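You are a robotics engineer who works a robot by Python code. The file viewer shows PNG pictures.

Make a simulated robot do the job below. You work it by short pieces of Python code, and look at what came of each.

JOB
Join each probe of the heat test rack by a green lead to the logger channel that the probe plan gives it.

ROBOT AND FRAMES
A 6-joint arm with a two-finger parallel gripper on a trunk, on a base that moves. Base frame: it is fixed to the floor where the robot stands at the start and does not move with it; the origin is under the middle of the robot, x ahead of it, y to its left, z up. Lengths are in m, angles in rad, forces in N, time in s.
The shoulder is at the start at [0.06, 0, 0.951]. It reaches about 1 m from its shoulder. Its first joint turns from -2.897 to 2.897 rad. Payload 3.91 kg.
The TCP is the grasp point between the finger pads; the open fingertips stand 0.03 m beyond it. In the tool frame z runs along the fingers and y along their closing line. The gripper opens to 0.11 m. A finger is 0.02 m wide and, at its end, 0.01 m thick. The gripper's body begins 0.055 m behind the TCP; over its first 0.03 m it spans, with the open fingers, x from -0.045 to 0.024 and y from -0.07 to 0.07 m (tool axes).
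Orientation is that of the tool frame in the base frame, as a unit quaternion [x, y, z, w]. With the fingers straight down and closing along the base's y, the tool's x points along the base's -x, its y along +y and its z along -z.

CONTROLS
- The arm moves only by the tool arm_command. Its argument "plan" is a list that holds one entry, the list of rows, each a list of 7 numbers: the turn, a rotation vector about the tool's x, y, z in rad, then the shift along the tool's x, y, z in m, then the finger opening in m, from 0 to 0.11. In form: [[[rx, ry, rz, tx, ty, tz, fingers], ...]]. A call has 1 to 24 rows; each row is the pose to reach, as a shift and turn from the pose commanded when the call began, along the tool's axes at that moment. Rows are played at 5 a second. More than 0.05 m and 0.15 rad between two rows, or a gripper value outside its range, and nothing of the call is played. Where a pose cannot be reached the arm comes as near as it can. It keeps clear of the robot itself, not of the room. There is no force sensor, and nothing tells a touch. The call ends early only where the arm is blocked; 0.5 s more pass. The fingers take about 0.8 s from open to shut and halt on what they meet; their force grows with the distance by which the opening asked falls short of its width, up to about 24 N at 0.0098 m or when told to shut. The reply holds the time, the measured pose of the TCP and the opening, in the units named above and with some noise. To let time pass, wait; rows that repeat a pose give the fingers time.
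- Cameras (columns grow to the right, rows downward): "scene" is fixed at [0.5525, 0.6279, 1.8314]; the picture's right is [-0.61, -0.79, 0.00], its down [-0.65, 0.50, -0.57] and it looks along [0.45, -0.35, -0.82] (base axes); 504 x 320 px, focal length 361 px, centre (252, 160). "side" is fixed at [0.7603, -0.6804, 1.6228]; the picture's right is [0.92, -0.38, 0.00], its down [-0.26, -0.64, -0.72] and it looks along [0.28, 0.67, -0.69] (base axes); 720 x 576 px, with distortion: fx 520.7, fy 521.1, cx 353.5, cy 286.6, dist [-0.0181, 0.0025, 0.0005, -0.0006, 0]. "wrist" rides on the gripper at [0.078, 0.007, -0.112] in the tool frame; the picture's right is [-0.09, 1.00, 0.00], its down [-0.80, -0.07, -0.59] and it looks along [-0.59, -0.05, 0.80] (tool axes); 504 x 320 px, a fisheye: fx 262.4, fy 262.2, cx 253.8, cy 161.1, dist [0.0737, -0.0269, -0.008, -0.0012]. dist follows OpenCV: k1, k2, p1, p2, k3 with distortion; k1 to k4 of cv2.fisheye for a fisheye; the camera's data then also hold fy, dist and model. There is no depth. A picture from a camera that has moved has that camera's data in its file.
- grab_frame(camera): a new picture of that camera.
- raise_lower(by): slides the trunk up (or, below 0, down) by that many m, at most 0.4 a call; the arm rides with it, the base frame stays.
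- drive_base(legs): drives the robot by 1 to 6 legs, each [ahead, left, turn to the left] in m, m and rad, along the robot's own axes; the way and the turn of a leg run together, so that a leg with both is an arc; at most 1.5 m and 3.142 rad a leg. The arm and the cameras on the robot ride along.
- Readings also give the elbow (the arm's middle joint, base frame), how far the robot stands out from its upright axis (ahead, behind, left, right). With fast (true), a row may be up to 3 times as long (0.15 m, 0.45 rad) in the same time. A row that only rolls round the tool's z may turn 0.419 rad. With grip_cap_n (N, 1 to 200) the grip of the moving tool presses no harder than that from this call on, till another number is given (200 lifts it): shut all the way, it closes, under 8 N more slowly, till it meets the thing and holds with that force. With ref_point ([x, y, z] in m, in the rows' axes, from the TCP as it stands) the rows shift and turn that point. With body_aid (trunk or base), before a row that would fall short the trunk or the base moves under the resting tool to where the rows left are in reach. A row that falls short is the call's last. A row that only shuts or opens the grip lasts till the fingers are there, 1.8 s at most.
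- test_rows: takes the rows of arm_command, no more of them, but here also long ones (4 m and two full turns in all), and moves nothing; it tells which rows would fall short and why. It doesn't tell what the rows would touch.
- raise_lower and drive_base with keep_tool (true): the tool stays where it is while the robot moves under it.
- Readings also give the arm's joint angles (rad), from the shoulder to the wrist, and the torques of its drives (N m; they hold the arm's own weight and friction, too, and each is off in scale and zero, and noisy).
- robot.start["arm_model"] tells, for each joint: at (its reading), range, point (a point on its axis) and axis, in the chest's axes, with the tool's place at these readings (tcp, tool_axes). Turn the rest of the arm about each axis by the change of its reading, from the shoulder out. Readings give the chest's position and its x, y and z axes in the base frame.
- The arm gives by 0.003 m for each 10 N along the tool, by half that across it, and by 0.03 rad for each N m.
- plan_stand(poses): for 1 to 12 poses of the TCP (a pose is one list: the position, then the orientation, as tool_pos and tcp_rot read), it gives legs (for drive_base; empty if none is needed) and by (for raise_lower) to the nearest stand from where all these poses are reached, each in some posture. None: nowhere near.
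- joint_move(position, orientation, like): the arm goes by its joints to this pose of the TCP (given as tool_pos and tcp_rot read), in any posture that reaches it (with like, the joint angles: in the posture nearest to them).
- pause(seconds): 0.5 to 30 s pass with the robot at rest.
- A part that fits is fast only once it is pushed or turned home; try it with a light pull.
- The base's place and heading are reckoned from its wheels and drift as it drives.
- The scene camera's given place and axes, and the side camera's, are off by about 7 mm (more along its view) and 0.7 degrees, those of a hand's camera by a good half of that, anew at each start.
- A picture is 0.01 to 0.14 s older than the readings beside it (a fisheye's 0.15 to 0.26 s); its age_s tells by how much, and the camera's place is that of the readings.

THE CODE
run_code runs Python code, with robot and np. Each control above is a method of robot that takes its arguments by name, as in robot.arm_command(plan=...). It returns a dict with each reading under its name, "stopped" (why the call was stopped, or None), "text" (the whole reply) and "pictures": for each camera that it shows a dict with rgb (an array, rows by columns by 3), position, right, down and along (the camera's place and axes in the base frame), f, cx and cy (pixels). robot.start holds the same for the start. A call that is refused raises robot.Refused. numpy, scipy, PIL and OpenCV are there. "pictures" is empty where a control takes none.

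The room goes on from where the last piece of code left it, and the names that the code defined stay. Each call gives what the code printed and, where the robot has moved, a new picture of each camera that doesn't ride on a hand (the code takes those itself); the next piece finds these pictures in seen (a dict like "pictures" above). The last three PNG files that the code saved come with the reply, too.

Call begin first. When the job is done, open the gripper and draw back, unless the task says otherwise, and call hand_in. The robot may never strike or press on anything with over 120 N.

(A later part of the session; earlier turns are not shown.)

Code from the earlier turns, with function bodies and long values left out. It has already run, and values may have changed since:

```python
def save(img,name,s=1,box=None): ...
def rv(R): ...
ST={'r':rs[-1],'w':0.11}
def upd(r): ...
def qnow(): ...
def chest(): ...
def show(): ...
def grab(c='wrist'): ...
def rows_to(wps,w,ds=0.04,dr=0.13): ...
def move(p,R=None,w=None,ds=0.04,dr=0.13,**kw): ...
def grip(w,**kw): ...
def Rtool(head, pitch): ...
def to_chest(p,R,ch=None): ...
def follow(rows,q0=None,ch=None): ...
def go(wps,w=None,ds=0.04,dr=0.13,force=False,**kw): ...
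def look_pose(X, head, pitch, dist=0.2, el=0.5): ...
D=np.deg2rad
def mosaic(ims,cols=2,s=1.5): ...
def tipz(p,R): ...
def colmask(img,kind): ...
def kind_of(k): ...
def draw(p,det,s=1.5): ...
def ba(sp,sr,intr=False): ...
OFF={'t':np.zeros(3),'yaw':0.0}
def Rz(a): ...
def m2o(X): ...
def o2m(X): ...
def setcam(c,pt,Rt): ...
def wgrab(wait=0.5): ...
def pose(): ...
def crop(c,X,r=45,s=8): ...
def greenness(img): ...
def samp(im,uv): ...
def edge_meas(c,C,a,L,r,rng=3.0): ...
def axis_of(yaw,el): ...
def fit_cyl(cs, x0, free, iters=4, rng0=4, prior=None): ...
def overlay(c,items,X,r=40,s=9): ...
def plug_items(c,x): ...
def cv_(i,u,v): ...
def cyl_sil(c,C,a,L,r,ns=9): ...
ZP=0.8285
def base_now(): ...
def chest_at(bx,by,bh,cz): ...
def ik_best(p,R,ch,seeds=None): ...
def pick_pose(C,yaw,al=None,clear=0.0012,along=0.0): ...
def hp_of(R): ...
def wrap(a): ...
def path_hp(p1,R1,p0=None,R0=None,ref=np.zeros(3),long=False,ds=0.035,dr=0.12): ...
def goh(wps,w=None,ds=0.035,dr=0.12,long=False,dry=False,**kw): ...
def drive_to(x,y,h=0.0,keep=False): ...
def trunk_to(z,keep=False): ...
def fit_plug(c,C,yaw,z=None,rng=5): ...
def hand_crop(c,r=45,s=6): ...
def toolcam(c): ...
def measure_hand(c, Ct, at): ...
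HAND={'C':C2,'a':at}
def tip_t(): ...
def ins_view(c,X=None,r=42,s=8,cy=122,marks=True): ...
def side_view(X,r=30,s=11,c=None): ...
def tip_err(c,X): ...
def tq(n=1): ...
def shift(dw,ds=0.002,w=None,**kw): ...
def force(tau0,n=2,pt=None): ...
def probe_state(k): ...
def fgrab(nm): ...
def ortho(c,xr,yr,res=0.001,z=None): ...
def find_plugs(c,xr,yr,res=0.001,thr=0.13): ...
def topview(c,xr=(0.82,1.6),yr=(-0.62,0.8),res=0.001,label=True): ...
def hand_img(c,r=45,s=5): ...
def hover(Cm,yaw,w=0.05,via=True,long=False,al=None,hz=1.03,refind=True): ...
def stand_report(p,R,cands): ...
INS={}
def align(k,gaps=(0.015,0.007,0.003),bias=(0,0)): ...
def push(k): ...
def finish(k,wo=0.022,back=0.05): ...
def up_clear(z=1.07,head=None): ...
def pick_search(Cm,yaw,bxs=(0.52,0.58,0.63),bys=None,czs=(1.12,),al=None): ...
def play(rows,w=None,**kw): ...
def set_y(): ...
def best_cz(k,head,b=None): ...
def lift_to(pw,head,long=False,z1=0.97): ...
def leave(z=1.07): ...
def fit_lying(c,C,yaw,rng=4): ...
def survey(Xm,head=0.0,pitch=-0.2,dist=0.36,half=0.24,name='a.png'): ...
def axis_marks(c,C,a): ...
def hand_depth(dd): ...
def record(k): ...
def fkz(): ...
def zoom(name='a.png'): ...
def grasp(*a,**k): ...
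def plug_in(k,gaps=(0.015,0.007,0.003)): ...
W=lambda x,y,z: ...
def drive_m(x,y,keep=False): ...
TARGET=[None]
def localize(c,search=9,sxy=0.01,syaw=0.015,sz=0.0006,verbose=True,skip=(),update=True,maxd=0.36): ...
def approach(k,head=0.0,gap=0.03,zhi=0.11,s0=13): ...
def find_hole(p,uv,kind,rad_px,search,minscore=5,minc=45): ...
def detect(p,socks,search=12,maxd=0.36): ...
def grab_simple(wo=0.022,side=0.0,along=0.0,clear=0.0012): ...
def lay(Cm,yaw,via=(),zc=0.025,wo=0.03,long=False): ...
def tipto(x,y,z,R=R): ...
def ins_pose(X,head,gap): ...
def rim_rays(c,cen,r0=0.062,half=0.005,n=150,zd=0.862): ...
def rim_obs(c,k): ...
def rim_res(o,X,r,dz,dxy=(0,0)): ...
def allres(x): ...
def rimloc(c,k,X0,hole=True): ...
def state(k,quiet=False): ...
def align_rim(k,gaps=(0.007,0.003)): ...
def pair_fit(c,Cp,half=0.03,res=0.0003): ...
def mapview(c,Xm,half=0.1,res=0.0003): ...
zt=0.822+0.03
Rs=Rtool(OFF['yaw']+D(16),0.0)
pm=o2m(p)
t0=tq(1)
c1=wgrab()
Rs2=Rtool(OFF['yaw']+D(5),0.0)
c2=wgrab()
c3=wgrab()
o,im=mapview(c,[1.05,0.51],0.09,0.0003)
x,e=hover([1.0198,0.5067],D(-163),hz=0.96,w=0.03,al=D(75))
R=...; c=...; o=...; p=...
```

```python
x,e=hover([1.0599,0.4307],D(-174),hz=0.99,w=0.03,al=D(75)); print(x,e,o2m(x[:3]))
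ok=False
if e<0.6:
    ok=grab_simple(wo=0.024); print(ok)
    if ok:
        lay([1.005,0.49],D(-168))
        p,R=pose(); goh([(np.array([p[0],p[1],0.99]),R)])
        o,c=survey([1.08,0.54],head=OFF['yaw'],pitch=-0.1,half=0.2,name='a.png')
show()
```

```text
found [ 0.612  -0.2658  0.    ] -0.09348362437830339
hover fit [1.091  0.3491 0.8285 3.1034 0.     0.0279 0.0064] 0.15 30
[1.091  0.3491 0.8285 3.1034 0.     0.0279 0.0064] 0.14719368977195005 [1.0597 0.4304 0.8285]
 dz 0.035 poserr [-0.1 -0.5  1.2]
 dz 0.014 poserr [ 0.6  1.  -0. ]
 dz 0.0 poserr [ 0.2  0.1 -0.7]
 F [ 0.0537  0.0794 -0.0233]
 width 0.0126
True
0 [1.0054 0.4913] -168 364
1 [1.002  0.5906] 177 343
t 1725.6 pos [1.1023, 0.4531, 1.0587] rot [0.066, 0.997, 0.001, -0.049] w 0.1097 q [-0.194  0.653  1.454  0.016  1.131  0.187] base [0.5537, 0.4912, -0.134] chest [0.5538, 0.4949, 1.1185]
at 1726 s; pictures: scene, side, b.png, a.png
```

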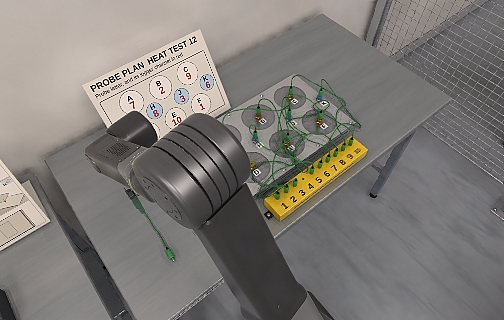

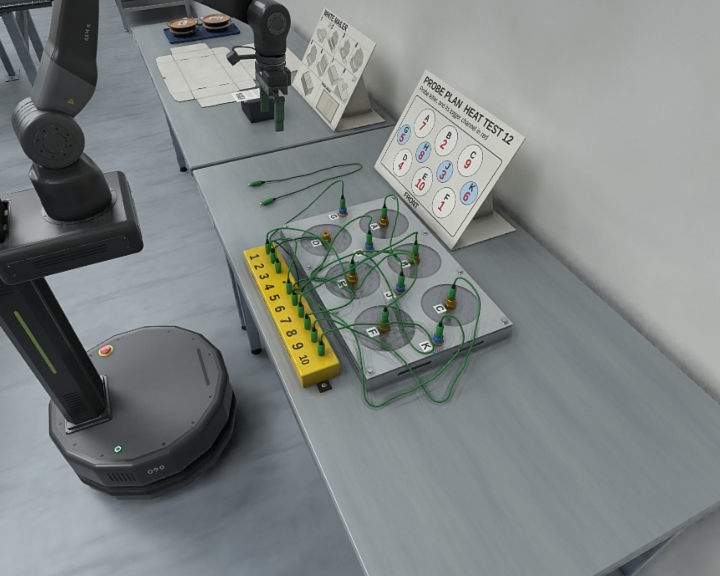

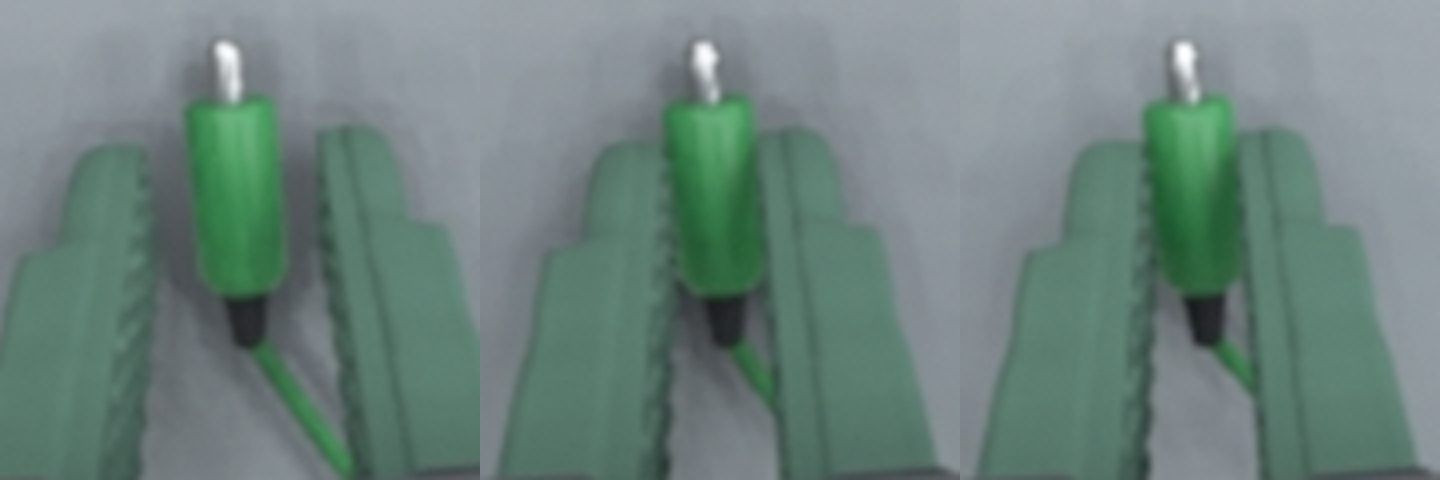

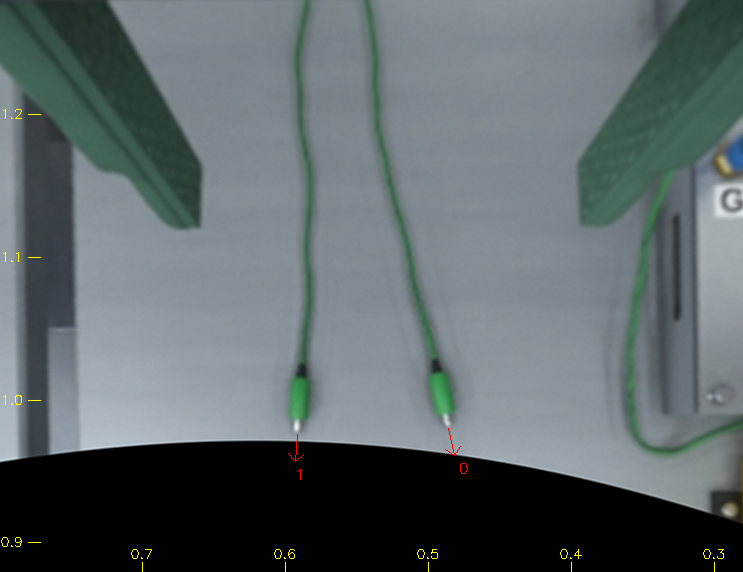

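```python
Cm=[1.0054,0.4913]; yaw=D(-168)
drive_m(0.565,0.5)
x,e=hover(Cm,yaw,hz=0.99,w=0.04); print(x,e)
ok=False
if e<0.45: ok=grasp()
print(ok,HAND['C'],HAND['a']); show()
```

```text
found [-0.4868  0.8651  0.    ] -0.3306536248511027
hover fit [ 1.0452  0.4178  0.8285 -3.0711  0.      0.0261  0.0064] 0.21 30
[ 1.0452  0.4178  0.8285 -3.0711  0.      0.0261  0.0064] 0.2061561787154913
 dz 0.025 fit d [-0.  -0.5] 0.4 L 25.5 0.22 poserr [ 0.1 -0.4 -0.3]
 dz 0.008 fit d [ 1.2 -0.5] -0.6 L 25.3 0.3 poserr [ 1.8 -1.7  0.5]
 dz 0.0 fit d [-1.3  0.6] -0.0 L 25.3 0.26 poserr [-0.9  2.2 -0.1]
 width 0.0123 0.0123 z cam/fk -0.1 -0.4 closed [-5.1867  0.8    27.4943] lifted [-5.1707  0.8    27.5156] y -0.0 lean 37.0 len 30.37 41.08
True [-0.0052  0.0009  0.0275] [0.6013 0.     0.799 ]
t 1737.7 pos [1.0654, 0.4205, 0.8785] rot [-0.029, 0.894, -0.017, -0.446] w 0.0123 q [-0.161  1.196  1.316 -0.031  1.553 -0.019] base [0.6102, 0.4846, -0.132] chest [0.6125, 0.4881, 1.1186]
at 1738 s; pictures: scene, side, b.png
```

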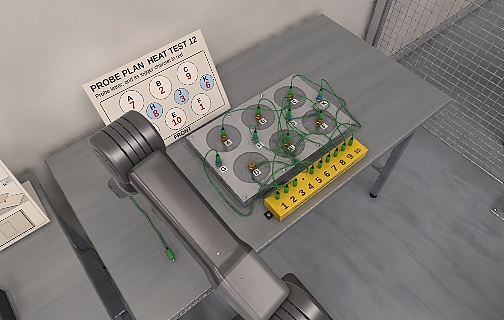

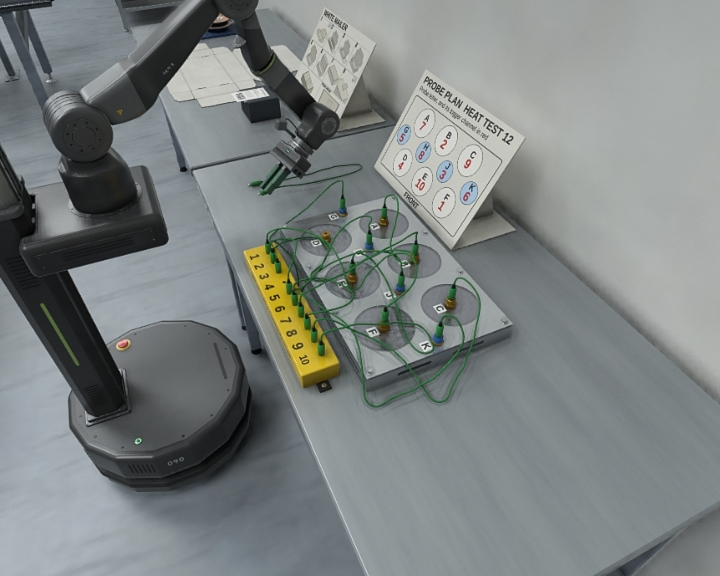

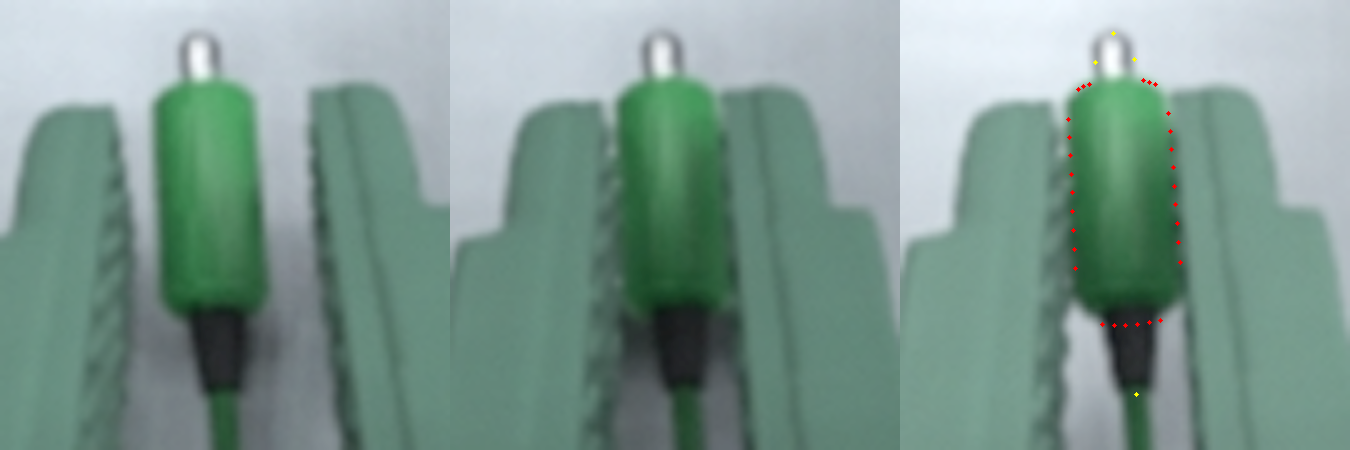

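```python
p1,R1=pose()
goh([(np.array([p1[0],p1[1],0.95]),R1)])
goh([(W(0.96,0.40,1.04),Rtool(OFF['yaw'],0))])
drive_m(0.48,0.20,True); show()
goh([(W(0.96,0.30,1.07),Rtool(OFF['yaw'],0.1))])
b=best_cz('D',OFF['yaw']); print(b)
trunk_to(b[1],keep=True); show()
goh([(W(1.02,0.24,1.07),Rtool(OFF['yaw'],0.05))])
c=wgrab(); S_=localize(c,18,0.012,0.008); save(draw(c,c.get('det',{}),2),'a.png')
if S_ is not None and 'D' in c['det']:
    ok=approach('D',s0=8,zhi=0.09); print(ok)
show()
```

```text
t 1747.6 pos [0.9829, 0.3267, 1.0399] rot [0.069, 0.998, 0.003, 0.001] w 0.0123 q [-0.569  0.592  1.627  0.003  0.922  0.572] base [0.4813, 0.1971, -0.131] chest [0.4852, 0.1971, 1.1191]
(np.float64(0.84), np.float64(0.8), array([-0.2455,  0.2624,  1.6499, -0.2622,  0.6179,  0.4191]))
t 1754.2 pos [0.9733, 0.2317, 1.073] rot [0.068, 0.996, -0.004, 0.049] w 0.0123 q [-0.394  0.225  1.091 -0.04   1.733  0.393] base [0.4814, 0.1973, -0.131] chest [0.4827, 0.1994, 0.8017]
loc {'D': 0.0} d(mm,mrad) [-0.41 -3.81  0.    0.    0.    0.  ]
loc {'D': 0.0} d(mm,mrad) [ 0.02 -0.16  0.    0.    0.    0.  ]
loc {'D': 0.0} d(mm,mrad) [-0.75  0.56 -0.04  0.    0.    0.  ]
approach D [ 0.4 -0.7 27.7] q [-0.23  0.22  1.58 -0.22  0.72  0.35]
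True
t 1759.5 pos [1.0586, 0.151, 0.9518] rot [0.064, 0.946, -0.021, 0.316] w 0.0123 q [-0.234  0.222  1.578 -0.216  0.721  0.354] base [0.4814, 0.1973, -0.131] chest [0.4828, 0.1992, 0.8017]
at 1760 s; pictures: scene, side, a.png, c.png
```

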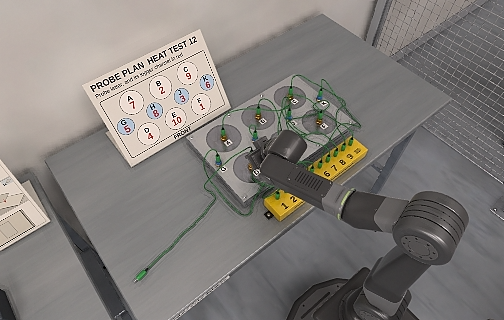

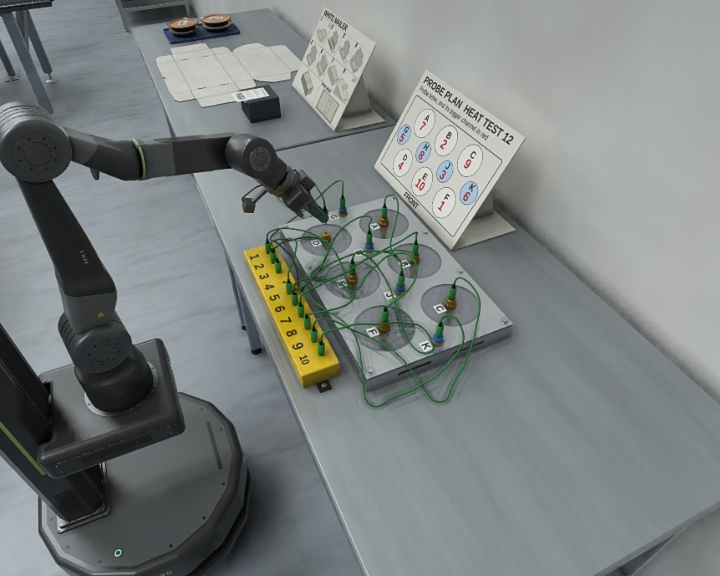

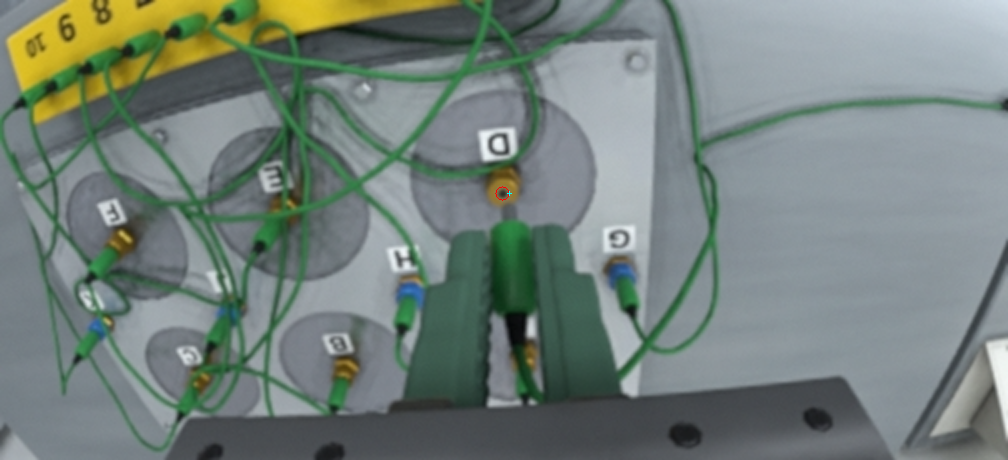

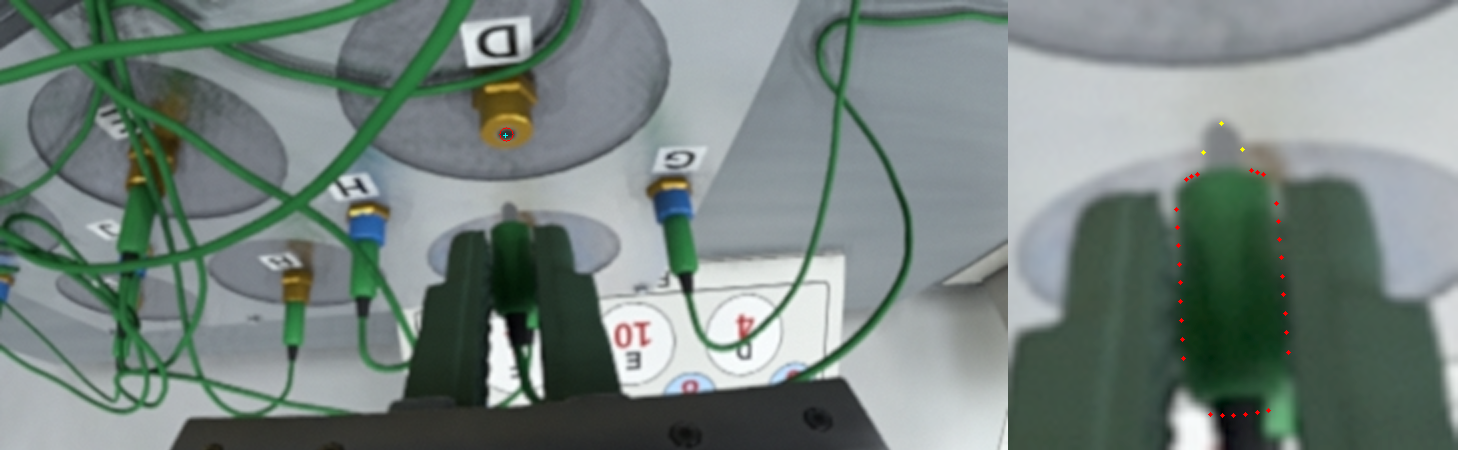

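```python
ok=align_rim('D',gaps=(0.015,0.007,0.003)); print(ok)
save(INS['c']['rgb'][:220],'c.png',3)
if ok:
    ok=push('D'); print(ok)
    if ok: ok=finish('D'); print(ok)
show()
```

```text
gap 0.015 tip [ 0.97  0.2  15.51] True 86
 gap 0.007 tip [0.49 0.75 7.46] True 69
 gap 0.003 tip [-0.03 -0.05  3.41] True 64
True
  tip [ 0.1   0.2  -0.45] F [-0.7 -0.2  0.3] rim 60
  tip [ 0.11  0.16 -2.34] F [-0.8 -1.1  2.8] rim 61
  tip [ 0.24  0.14 -4.44] F [-0.8 -2.   6.6] rim 61
  tip [ 0.18  0.18 -5.53] F [-1.6 -0.6  9. ] rim 60
  tip [ 0.23  0.21 -9.42] F [-0.6 -1.9  7.8] rim 60
  tip [ 0.31  0.19 -9.74] F [-0.2 -3.7 11.8] rim 65
  tip [ 0.51  0.21 -9.84] F [-1.6 -2.7 15.5] rim 65
True
  tip [ 0.4   0.14 -9.84] F [-1.9  1.   3.1] rim 66
  tip [ 0.34  0.25 -9.75] F [-1.2  0.5 -2. ] rim 60
  pull test -2.0 N, rose 0.09 mm -> True
  tip [ 0.5   0.23 -9.81] F [-1.1 -3.2 10.5] rim 66
True
t 1786.1 pos [1.0285, 0.1546, 0.9661] rot [0.064, 0.947, -0.019, 0.314] w 0.0223 q [-0.25   0.145  1.618 -0.211  0.766  0.361] base [0.4814, 0.1973, -0.131] chest [0.4833, 0.1983, 0.8017]
at 1786 s; pictures: scene, side, c.png, a.png
```

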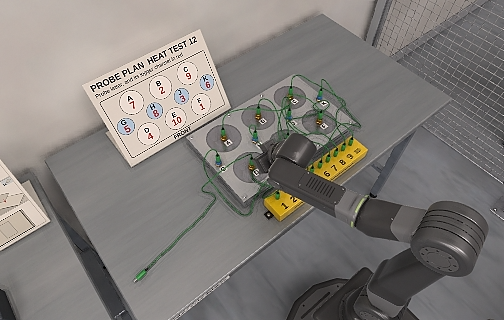

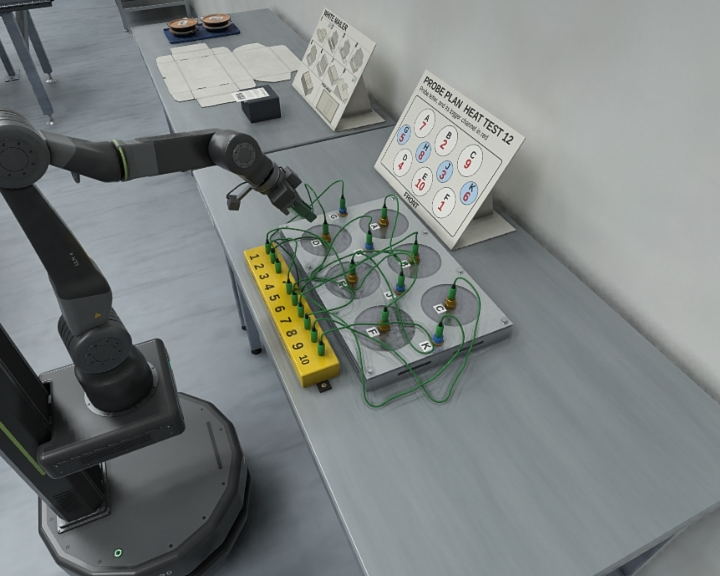

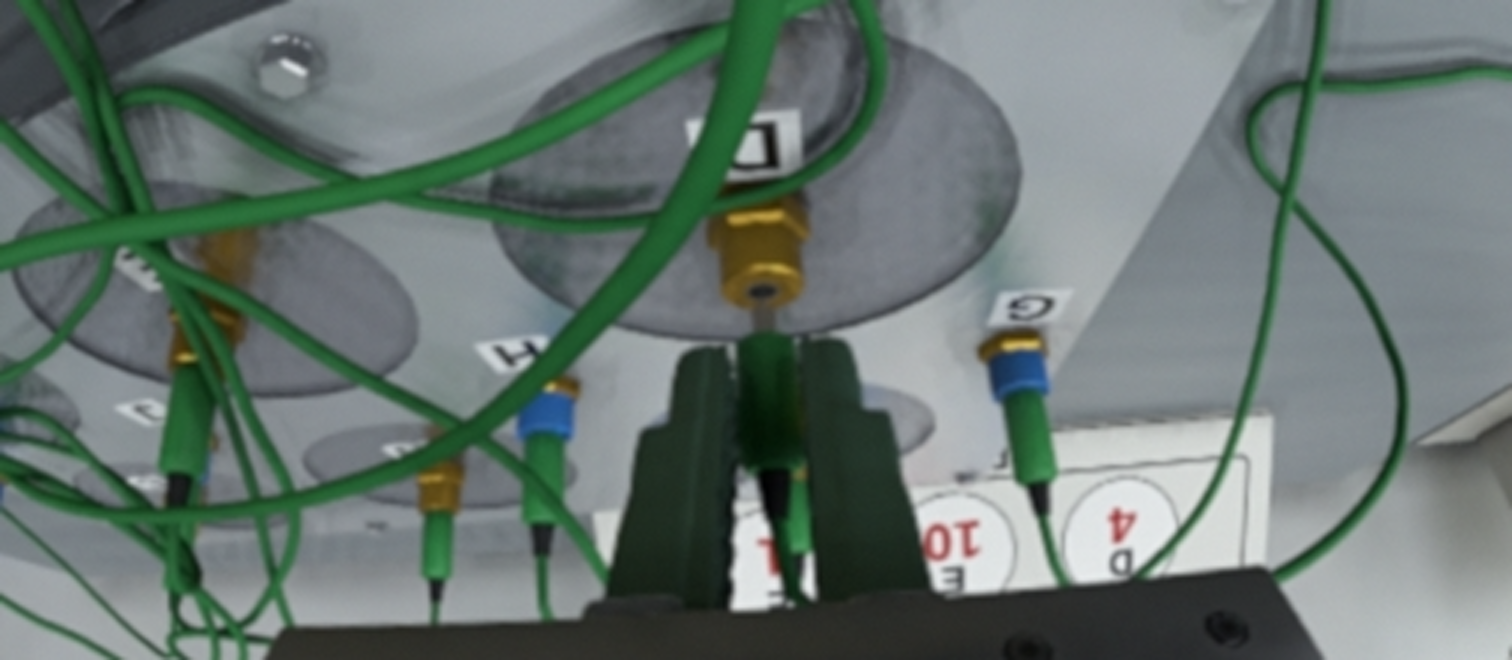

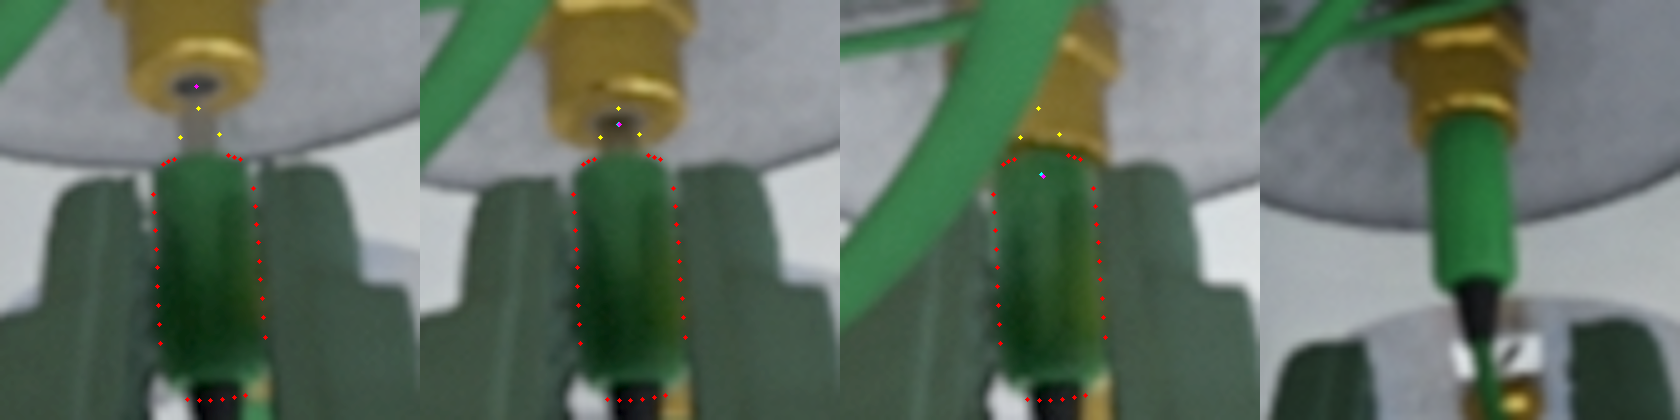

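```python
record('D'); leave(1.12); trunk_to(1.12,keep=True); TARGET[0]=None
drive_m(0.53,0.52)
o,c=survey([1.03,0.55],head=OFF['yaw'],pitch=-0.15,half=0.22,name='a.png')
show()
```

```text
rec ('D', array([-0.0052,  0.0009,  0.0275]), np.float64(30.37461003871445), np.float64(41.090460680720945), array([ 0.5042,  0.2336, -9.8073]))
0 [1.004 0.69 ] 101 352
t 1798.1 pos [1.0626, 0.4629, 1.0592] rot [0.07, 0.995, 0.005, -0.073] w 0.1099 q [-0.162  0.56   1.625  0.028  1.101  0.155] base [0.5838, 0.518, -0.134] chest [0.5816, 0.5192, 1.1223]
at 1798 s; pictures: scene, side, a.png
```

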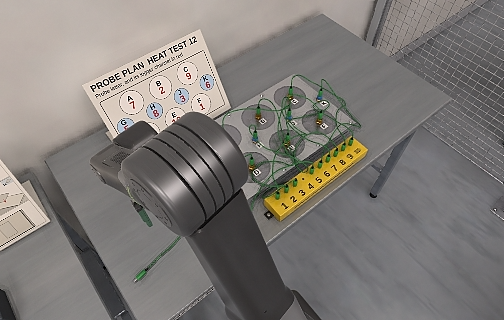

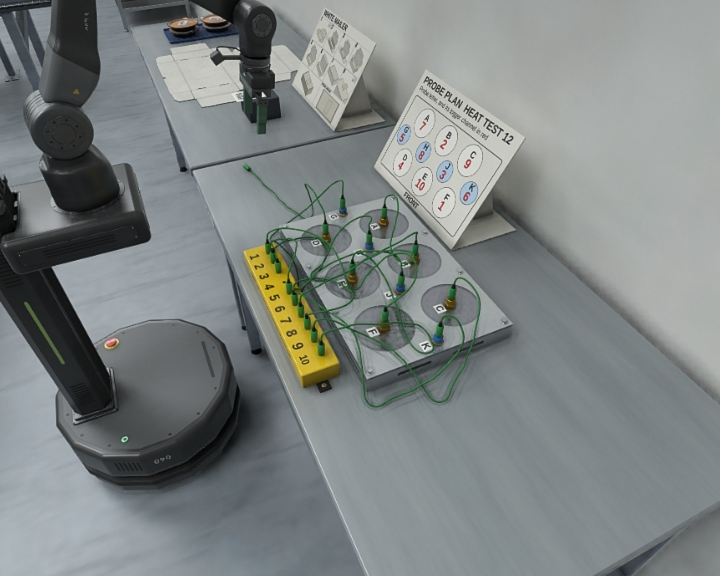

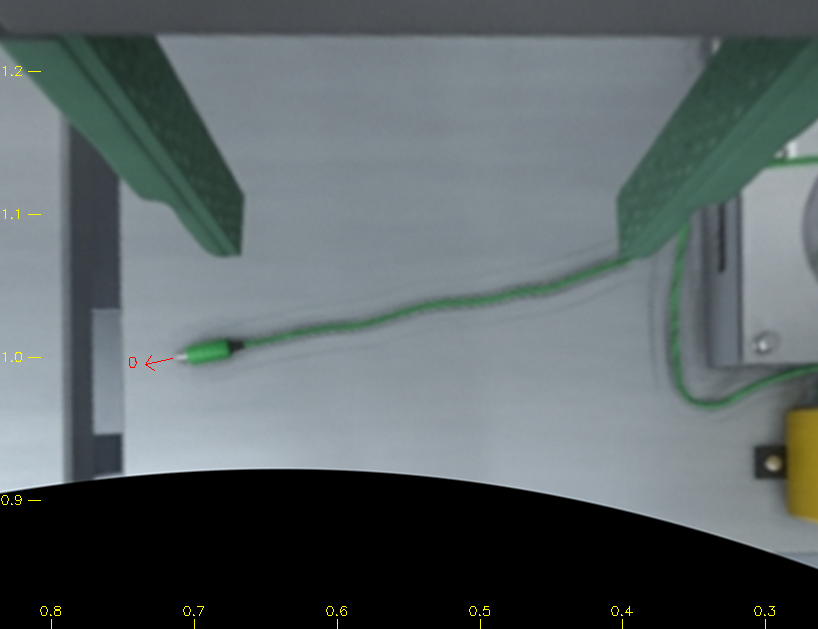

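```python
Cm=[1.004,0.69]; yaw=D(101)
pick_search(Cm,yaw,bxs=(0.48,0.53,0.58),bys=(0.45,0.52,0.6))
p,R=pick_pose(m2o([Cm[0],Cm[1],ZP]),yaw+OFF['yaw'],None,along=-0.003)
Q,err,jump,marg=goh([(np.array([p[0],p[1],0.99]),R),(p,R)],dry=True); print(err,jump,marg,np.round(Q[-1],2))
print(o2m(p-R[:,2]*0.3))
```

```text
0.48 0.45 1.12 [-0.18  1.19  1.33  1.15  1.07  0.73] 0.87 0.86
   0.48 0.52 1.12 [-0.05  1.18  1.35  1.07  1.13  0.68] 0.87 0.79
   0.48 0.6 1.12 [0.1  1.19 1.34 0.96 1.2  0.63] 0.8 0.7
   0.53 0.45 1.12 [-0.19  1.15  1.48  1.22  1.02  0.61] 0.91 0.91
   0.53 0.52 1.12 [-0.05  1.15  1.5   1.12  1.07  0.56] 0.91 0.84
   0.53 0.6 1.12 [0.11 1.16 1.48 0.99 1.15 0.53] 0.86 0.75
   0.58 0.45 1.12 [-0.2   1.13  1.61  1.3   0.98  0.48] 0.93 0.96
   0.58 0.52 1.12 [-0.05  1.13  1.63  1.18  1.03  0.44] 0.93 0.89
   0.58 0.6 1.12 [0.13 1.14 1.62 1.02 1.09 0.41] 0.92 0.8
1.7754136823400006e-06 0.10448474793122609 0.664109044955741 [-0.01  1.16  1.5   1.1   1.09  0.55]
[1.0534 0.4357 1.0299]
at 1798 s; pictures: none, as the robot has not moved
```

```python
x,e=hover(Cm,yaw,hz=0.99,w=0.04); print(x,e)
ok=False
if e<0.45: ok=grasp()
print(ok,HAND['C'],HAND['a']); show()
```

```text
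found [-0.6625 -1.2352  0.    ] 0.3171734161008474
hover fit [1.0688 0.6092 0.8285 1.6325 0.     0.0264 0.0064] 0.17 30
[1.0688 0.6092 0.8285 1.6325 0.     0.0264 0.0064] 0.17081411729491178
 dz 0.025 fit d [ 0.7 -0.1] 0.0 L 25.7 0.19 poserr [-0.3 -0.4 -1.6]
 dz 0.008 fit d [-0.7  0.5] 0.5 L 25.7 0.24 poserr [-1.  -0.5  1.8]
 dz 0.0 fit d [0.2 0.3] -0.1 L 25.3 0.3 poserr [ 1.   1.  -0.8]
 width 0.0121 0.0121 z cam/fk -1.5 -1.5 closed [-5.2117  0.8    25.7692] lifted [-5.2139  0.8    25.7663] y -0.6 lean 36.8 len 30.55 41.41
True [-0.0052  0.0007  0.0258] [0.5996 0.     0.8003]
t 1810.0 pos [1.072, 0.5912, 0.878] rot [0.61, 0.654, 0.306, -0.326] w 0.0121 q [-0.019  1.087  1.522  1.072  1.112  0.588] base [0.5838, 0.518, -0.134] chest [0.582, 0.5183, 1.1223]
at 1810 s; pictures: scene, side, b.png
```

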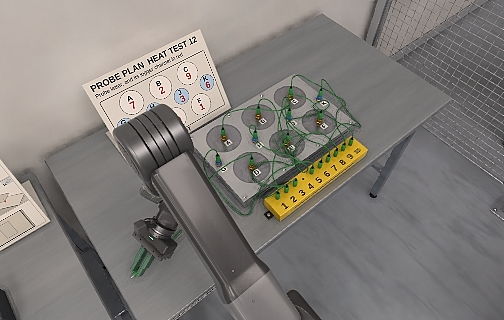

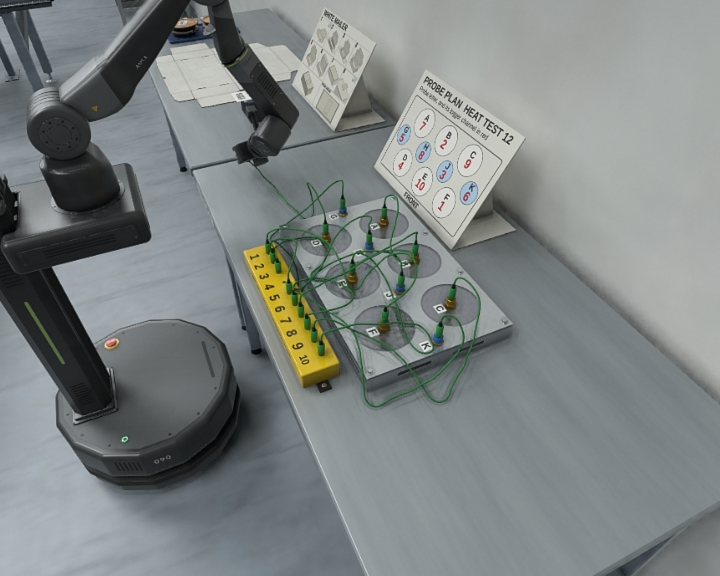

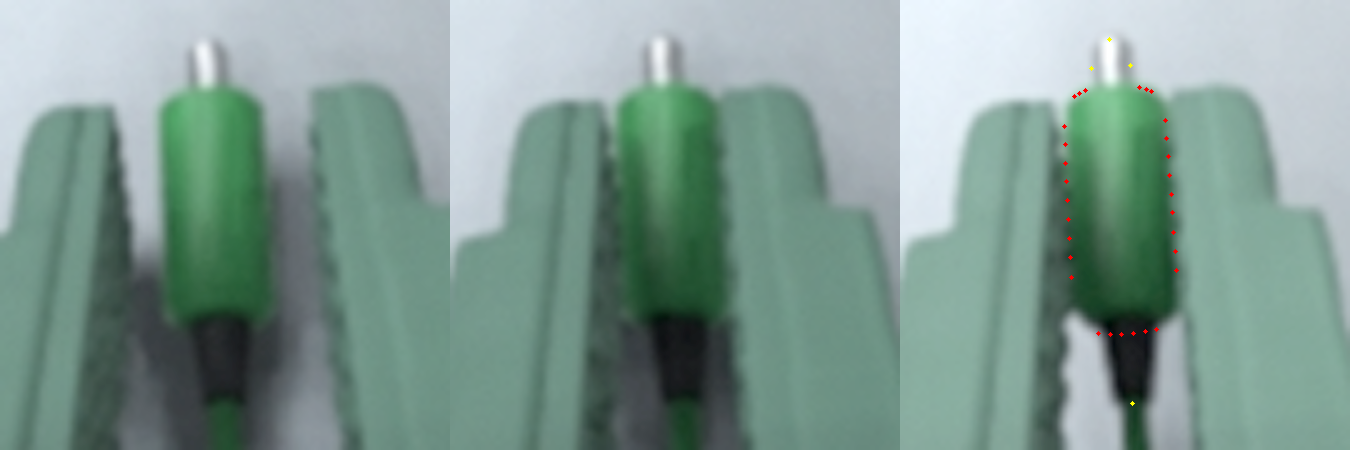

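```python
HAND['C'][1]=0.0008
p1,R1=pose()
goh([(W(1.0,0.62,0.97),R1)])
goh([(W(0.96,0.45,1.08),Rtool(OFF['yaw'],0))])
drive_m(0.42,0.17,True); show()
goh([(W(0.93,0.28,1.09),Rtool(OFF['yaw'],0.1))])
drive_m(0.42,0.085,True); show()
b=best_cz('4',OFF['yaw']); print(b)
trunk_to(b[1],keep=True); show()
goh([(W(0.91,0.14,1.07),Rtool(OFF['yaw'],0.2))])
c=wgrab(); S_=localize(c,18,0.012,0.008); save(draw(c,c.get('det',{}),2),'a.png')
zoom('b.png')
```

```text
t 1822.7 pos [0.9946, 0.3759, 1.0816] rot [0.072, 0.997, 0.0, 0.002] w 0.012 q [-0.637  0.717  1.274  0.     1.145  0.642] base [0.4176, 0.1754, -0.14] chest [0.417, 0.1743, 1.1214]
t 1827.1 pos [0.9391, 0.2104, 1.0876] rot [0.069, 0.996, -0.003, 0.05] w 0.012 q [-0.56   0.545  1.562 -0.065  0.951  0.593] base [0.4039, 0.089, -0.143] chest [0.4082, 0.0927, 1.1223]
(np.float64(0.834), np.float64(0.78), array([-0.3512,  0.1019,  1.8406, -0.3585,  0.6178,  0.5781]))
t 1832.6 pos [0.939, 0.2101, 1.0886] rot [0.069, 0.996, -0.003, 0.05] w 0.012 q [-0.56   0.386  0.791 -0.056  1.878  0.539] base [0.4039, 0.0891, -0.143] chest [0.4069, 0.0918, 0.7801]
loc {'4': 0.0} d(mm,mrad) [-0.59 -3.19  0.    0.    0.    0.  ]
at 1835 s; pictures: scene, side, a.png, b.png
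```

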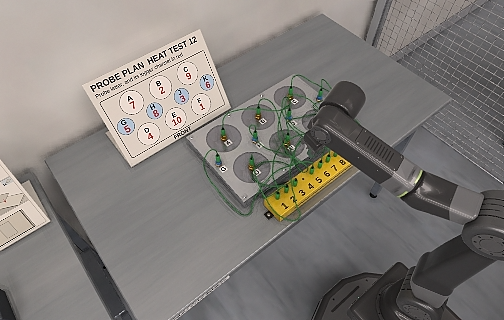

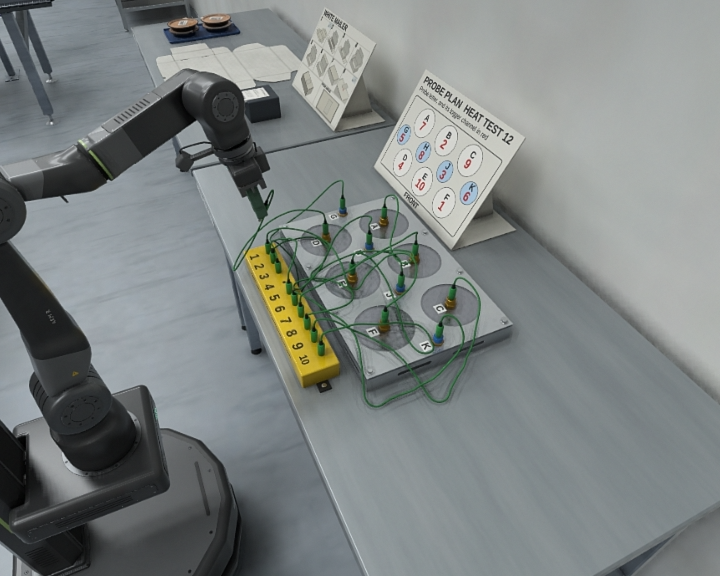

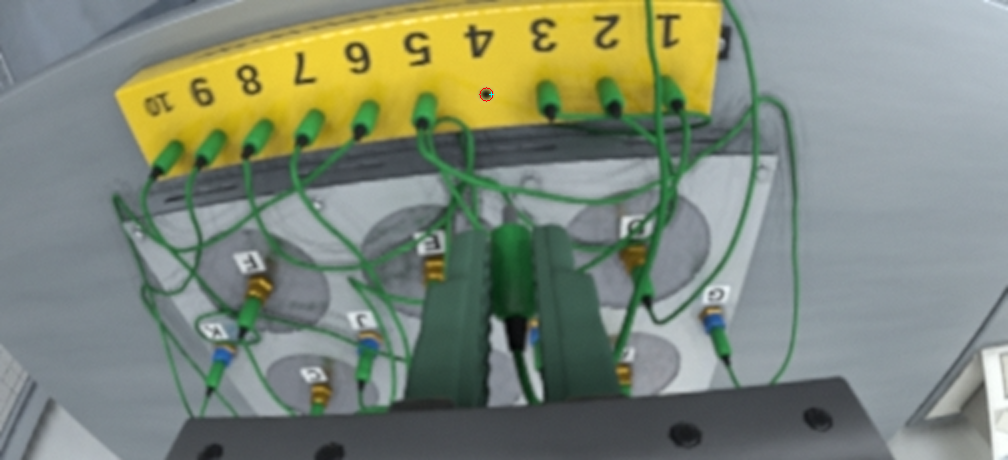

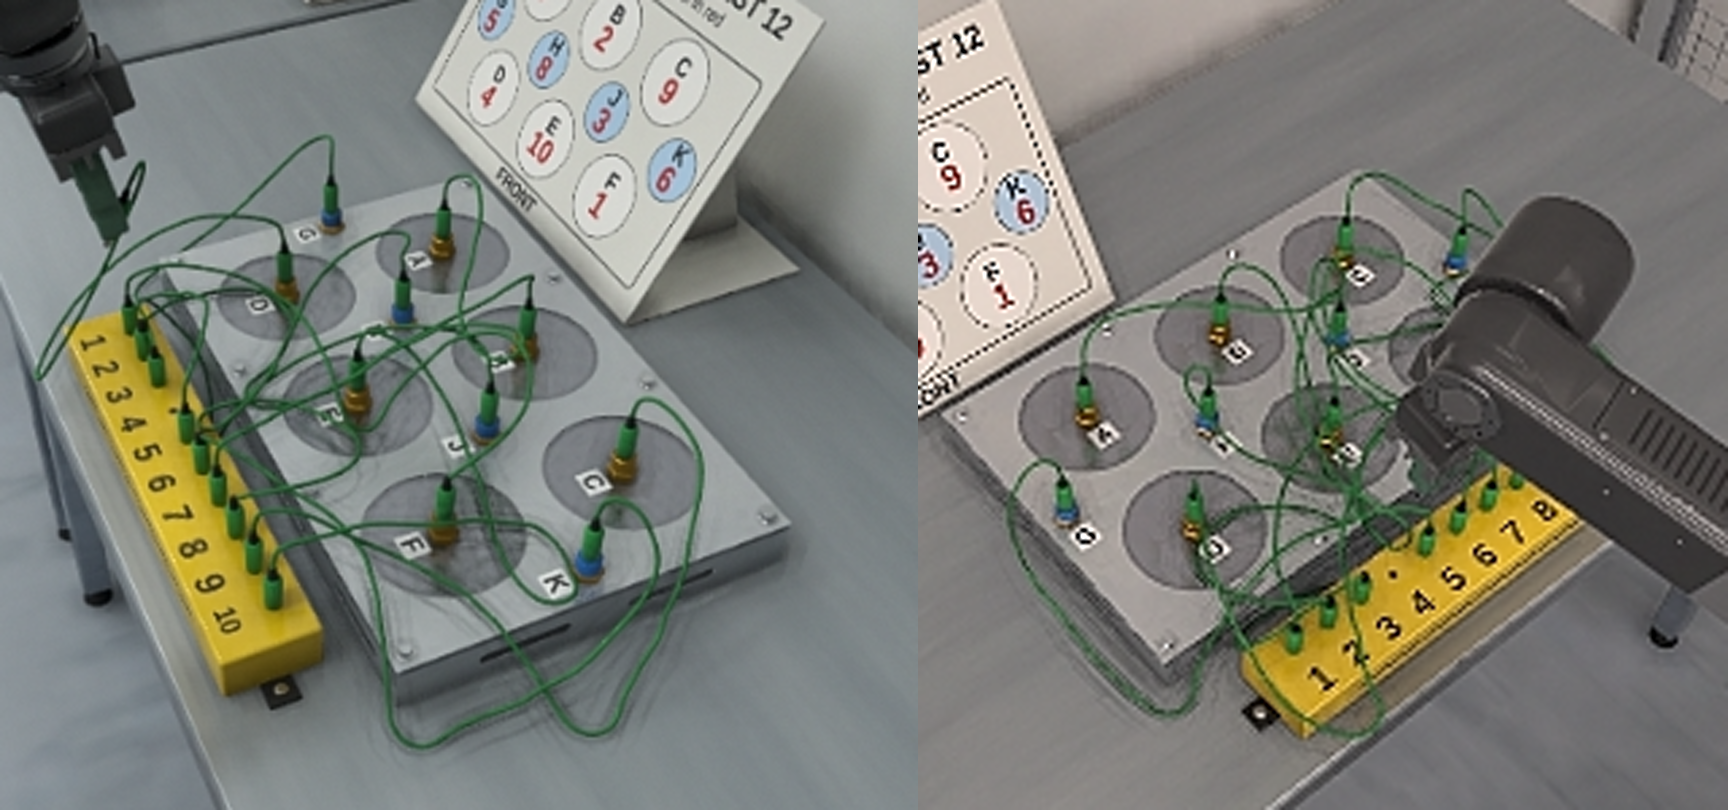

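```python
Rm=Rtool(OFF['yaw'],0.3)
wp=[(W(0.95,0.25,1.13),Rm),(W(1.04,0.46,1.10),Rm),(W(1.07,0.50,0.96),Rm)]
Q,err,jump,marg=goh(wp,dry=True); print(err,jump,marg)
goh(wp); show()
zoom('b.png')
```

```text
0.09984243195018999 0.2349279540082957 0.0
Traceback (most recent call last):
  File "code129", line 4, in <module>
    goh(wp); show()
    ~~~^^^^
  File "code15", line 20, in goh
    if err>2e-3 or jump>0.6: raise RuntimeError(f'path not ok err {err:.4f} jump {jump:.2f} marg {marg:.2f} q {Q[-1]}')
                             ^^^^^^^^^^^^^^^^^^^^^^^^^^^^^^^^^^^^^^^^^^^^^^^^^^^^^^^^^^^^^^^^^^^^^^^^^^^^^^^^^^^^^^^^^^
RuntimeError: path not ok err 0.0998 jump 0.23 marg 0.00 q [-0.7543  0.9406  0.3028 -0.2037  1.6752  0.7097]
at 1835 s; pictures: none, as the robot has not moved
```

```python
goh([(W(0.93,0.22,1.10),Rm)])
drive_m(0.45,0.28,True)
wp=[(W(1.02,0.46,1.08),Rm),(W(1.05,0.50,0.96),Rm)]
Q,err,jump,marg=goh(wp,dry=True); print(err,jump,marg)
goh(wp); show()
zoom('b.png')
```

```text
4.36462019961269e-06 0.08309936236273793 0.34710660148857797
t 1843.2 pos [1.087, 0.4144, 0.9603] rot [0.069, 0.986, -0.009, 0.149] w 0.012 q [-0.552  0.489  1.049 -0.157  1.347  0.567] base [0.4656, 0.2812, -0.14] chest [0.4677, 0.2809, 0.781]
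at 1843 s; pictures: scene, side, b.png
```

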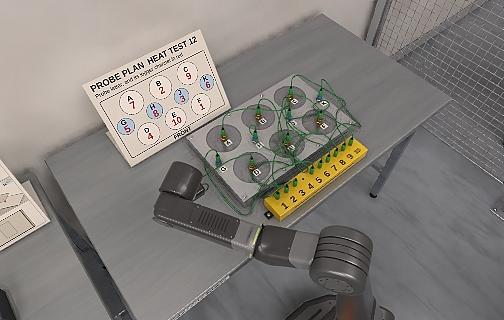

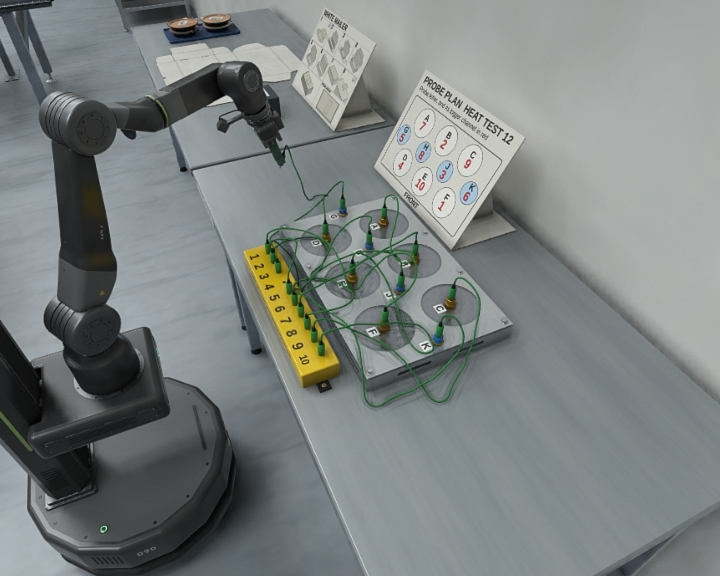

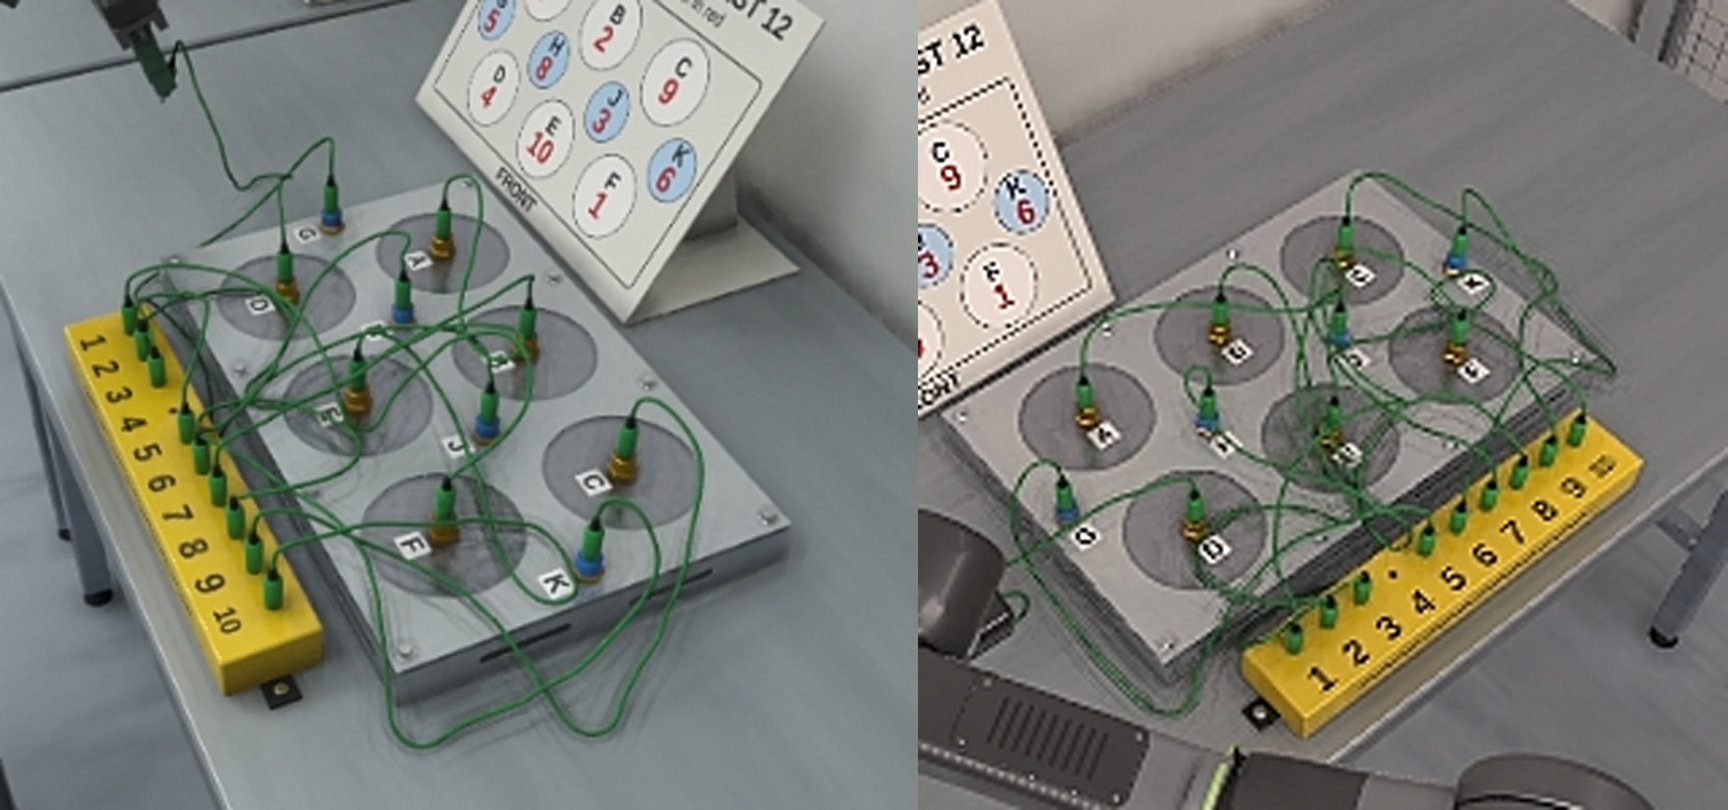

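```python
Rm2=Rtool(OFF['yaw'],0.45)
goh([(W(0.99,0.42,0.99),Rm2),(W(0.97,0.32,1.02),Rm2)])
drive_m(0.42,0.085,True)
goh([(W(0.92,0.14,1.02),Rtool(OFF['yaw'],0.4))])
c=wgrab(); S_=localize(c,16,0.012,0.008); save(draw(c,c.get('det',{}),2),'a.png')
if S_ is not None and '4' in c['det']:
    ok=approach('4',s0=8,zhi=0.08); print(ok)
show()
```

```text
loc {'4': 0.0} d(mm,mrad) [-1.38  2.28 -0.    0.    0.    0.  ]
loc {'4': 0.0} d(mm,mrad) [ 0.   -0.02  0.    0.    0.    0.  ]
loc {'4': 0.0} d(mm,mrad) [-0.6   0.6  -0.04  0.    0.    0.  ]
approach 4 [ 0.6  0.2 29. ] q [-0.36  0.05  1.77 -0.32  0.73  0.53]
True
t 1856.3 pos [0.907, 0.0688, 0.932] rot [0.065, 0.946, -0.021, 0.317] w 0.0122 q [-0.361  0.052  1.768 -0.321  0.73   0.534] base [0.407, 0.0847, -0.14] chest [0.4066, 0.0852, 0.7798]
at 1856 s; pictures: scene, side, a.png, c.png
```

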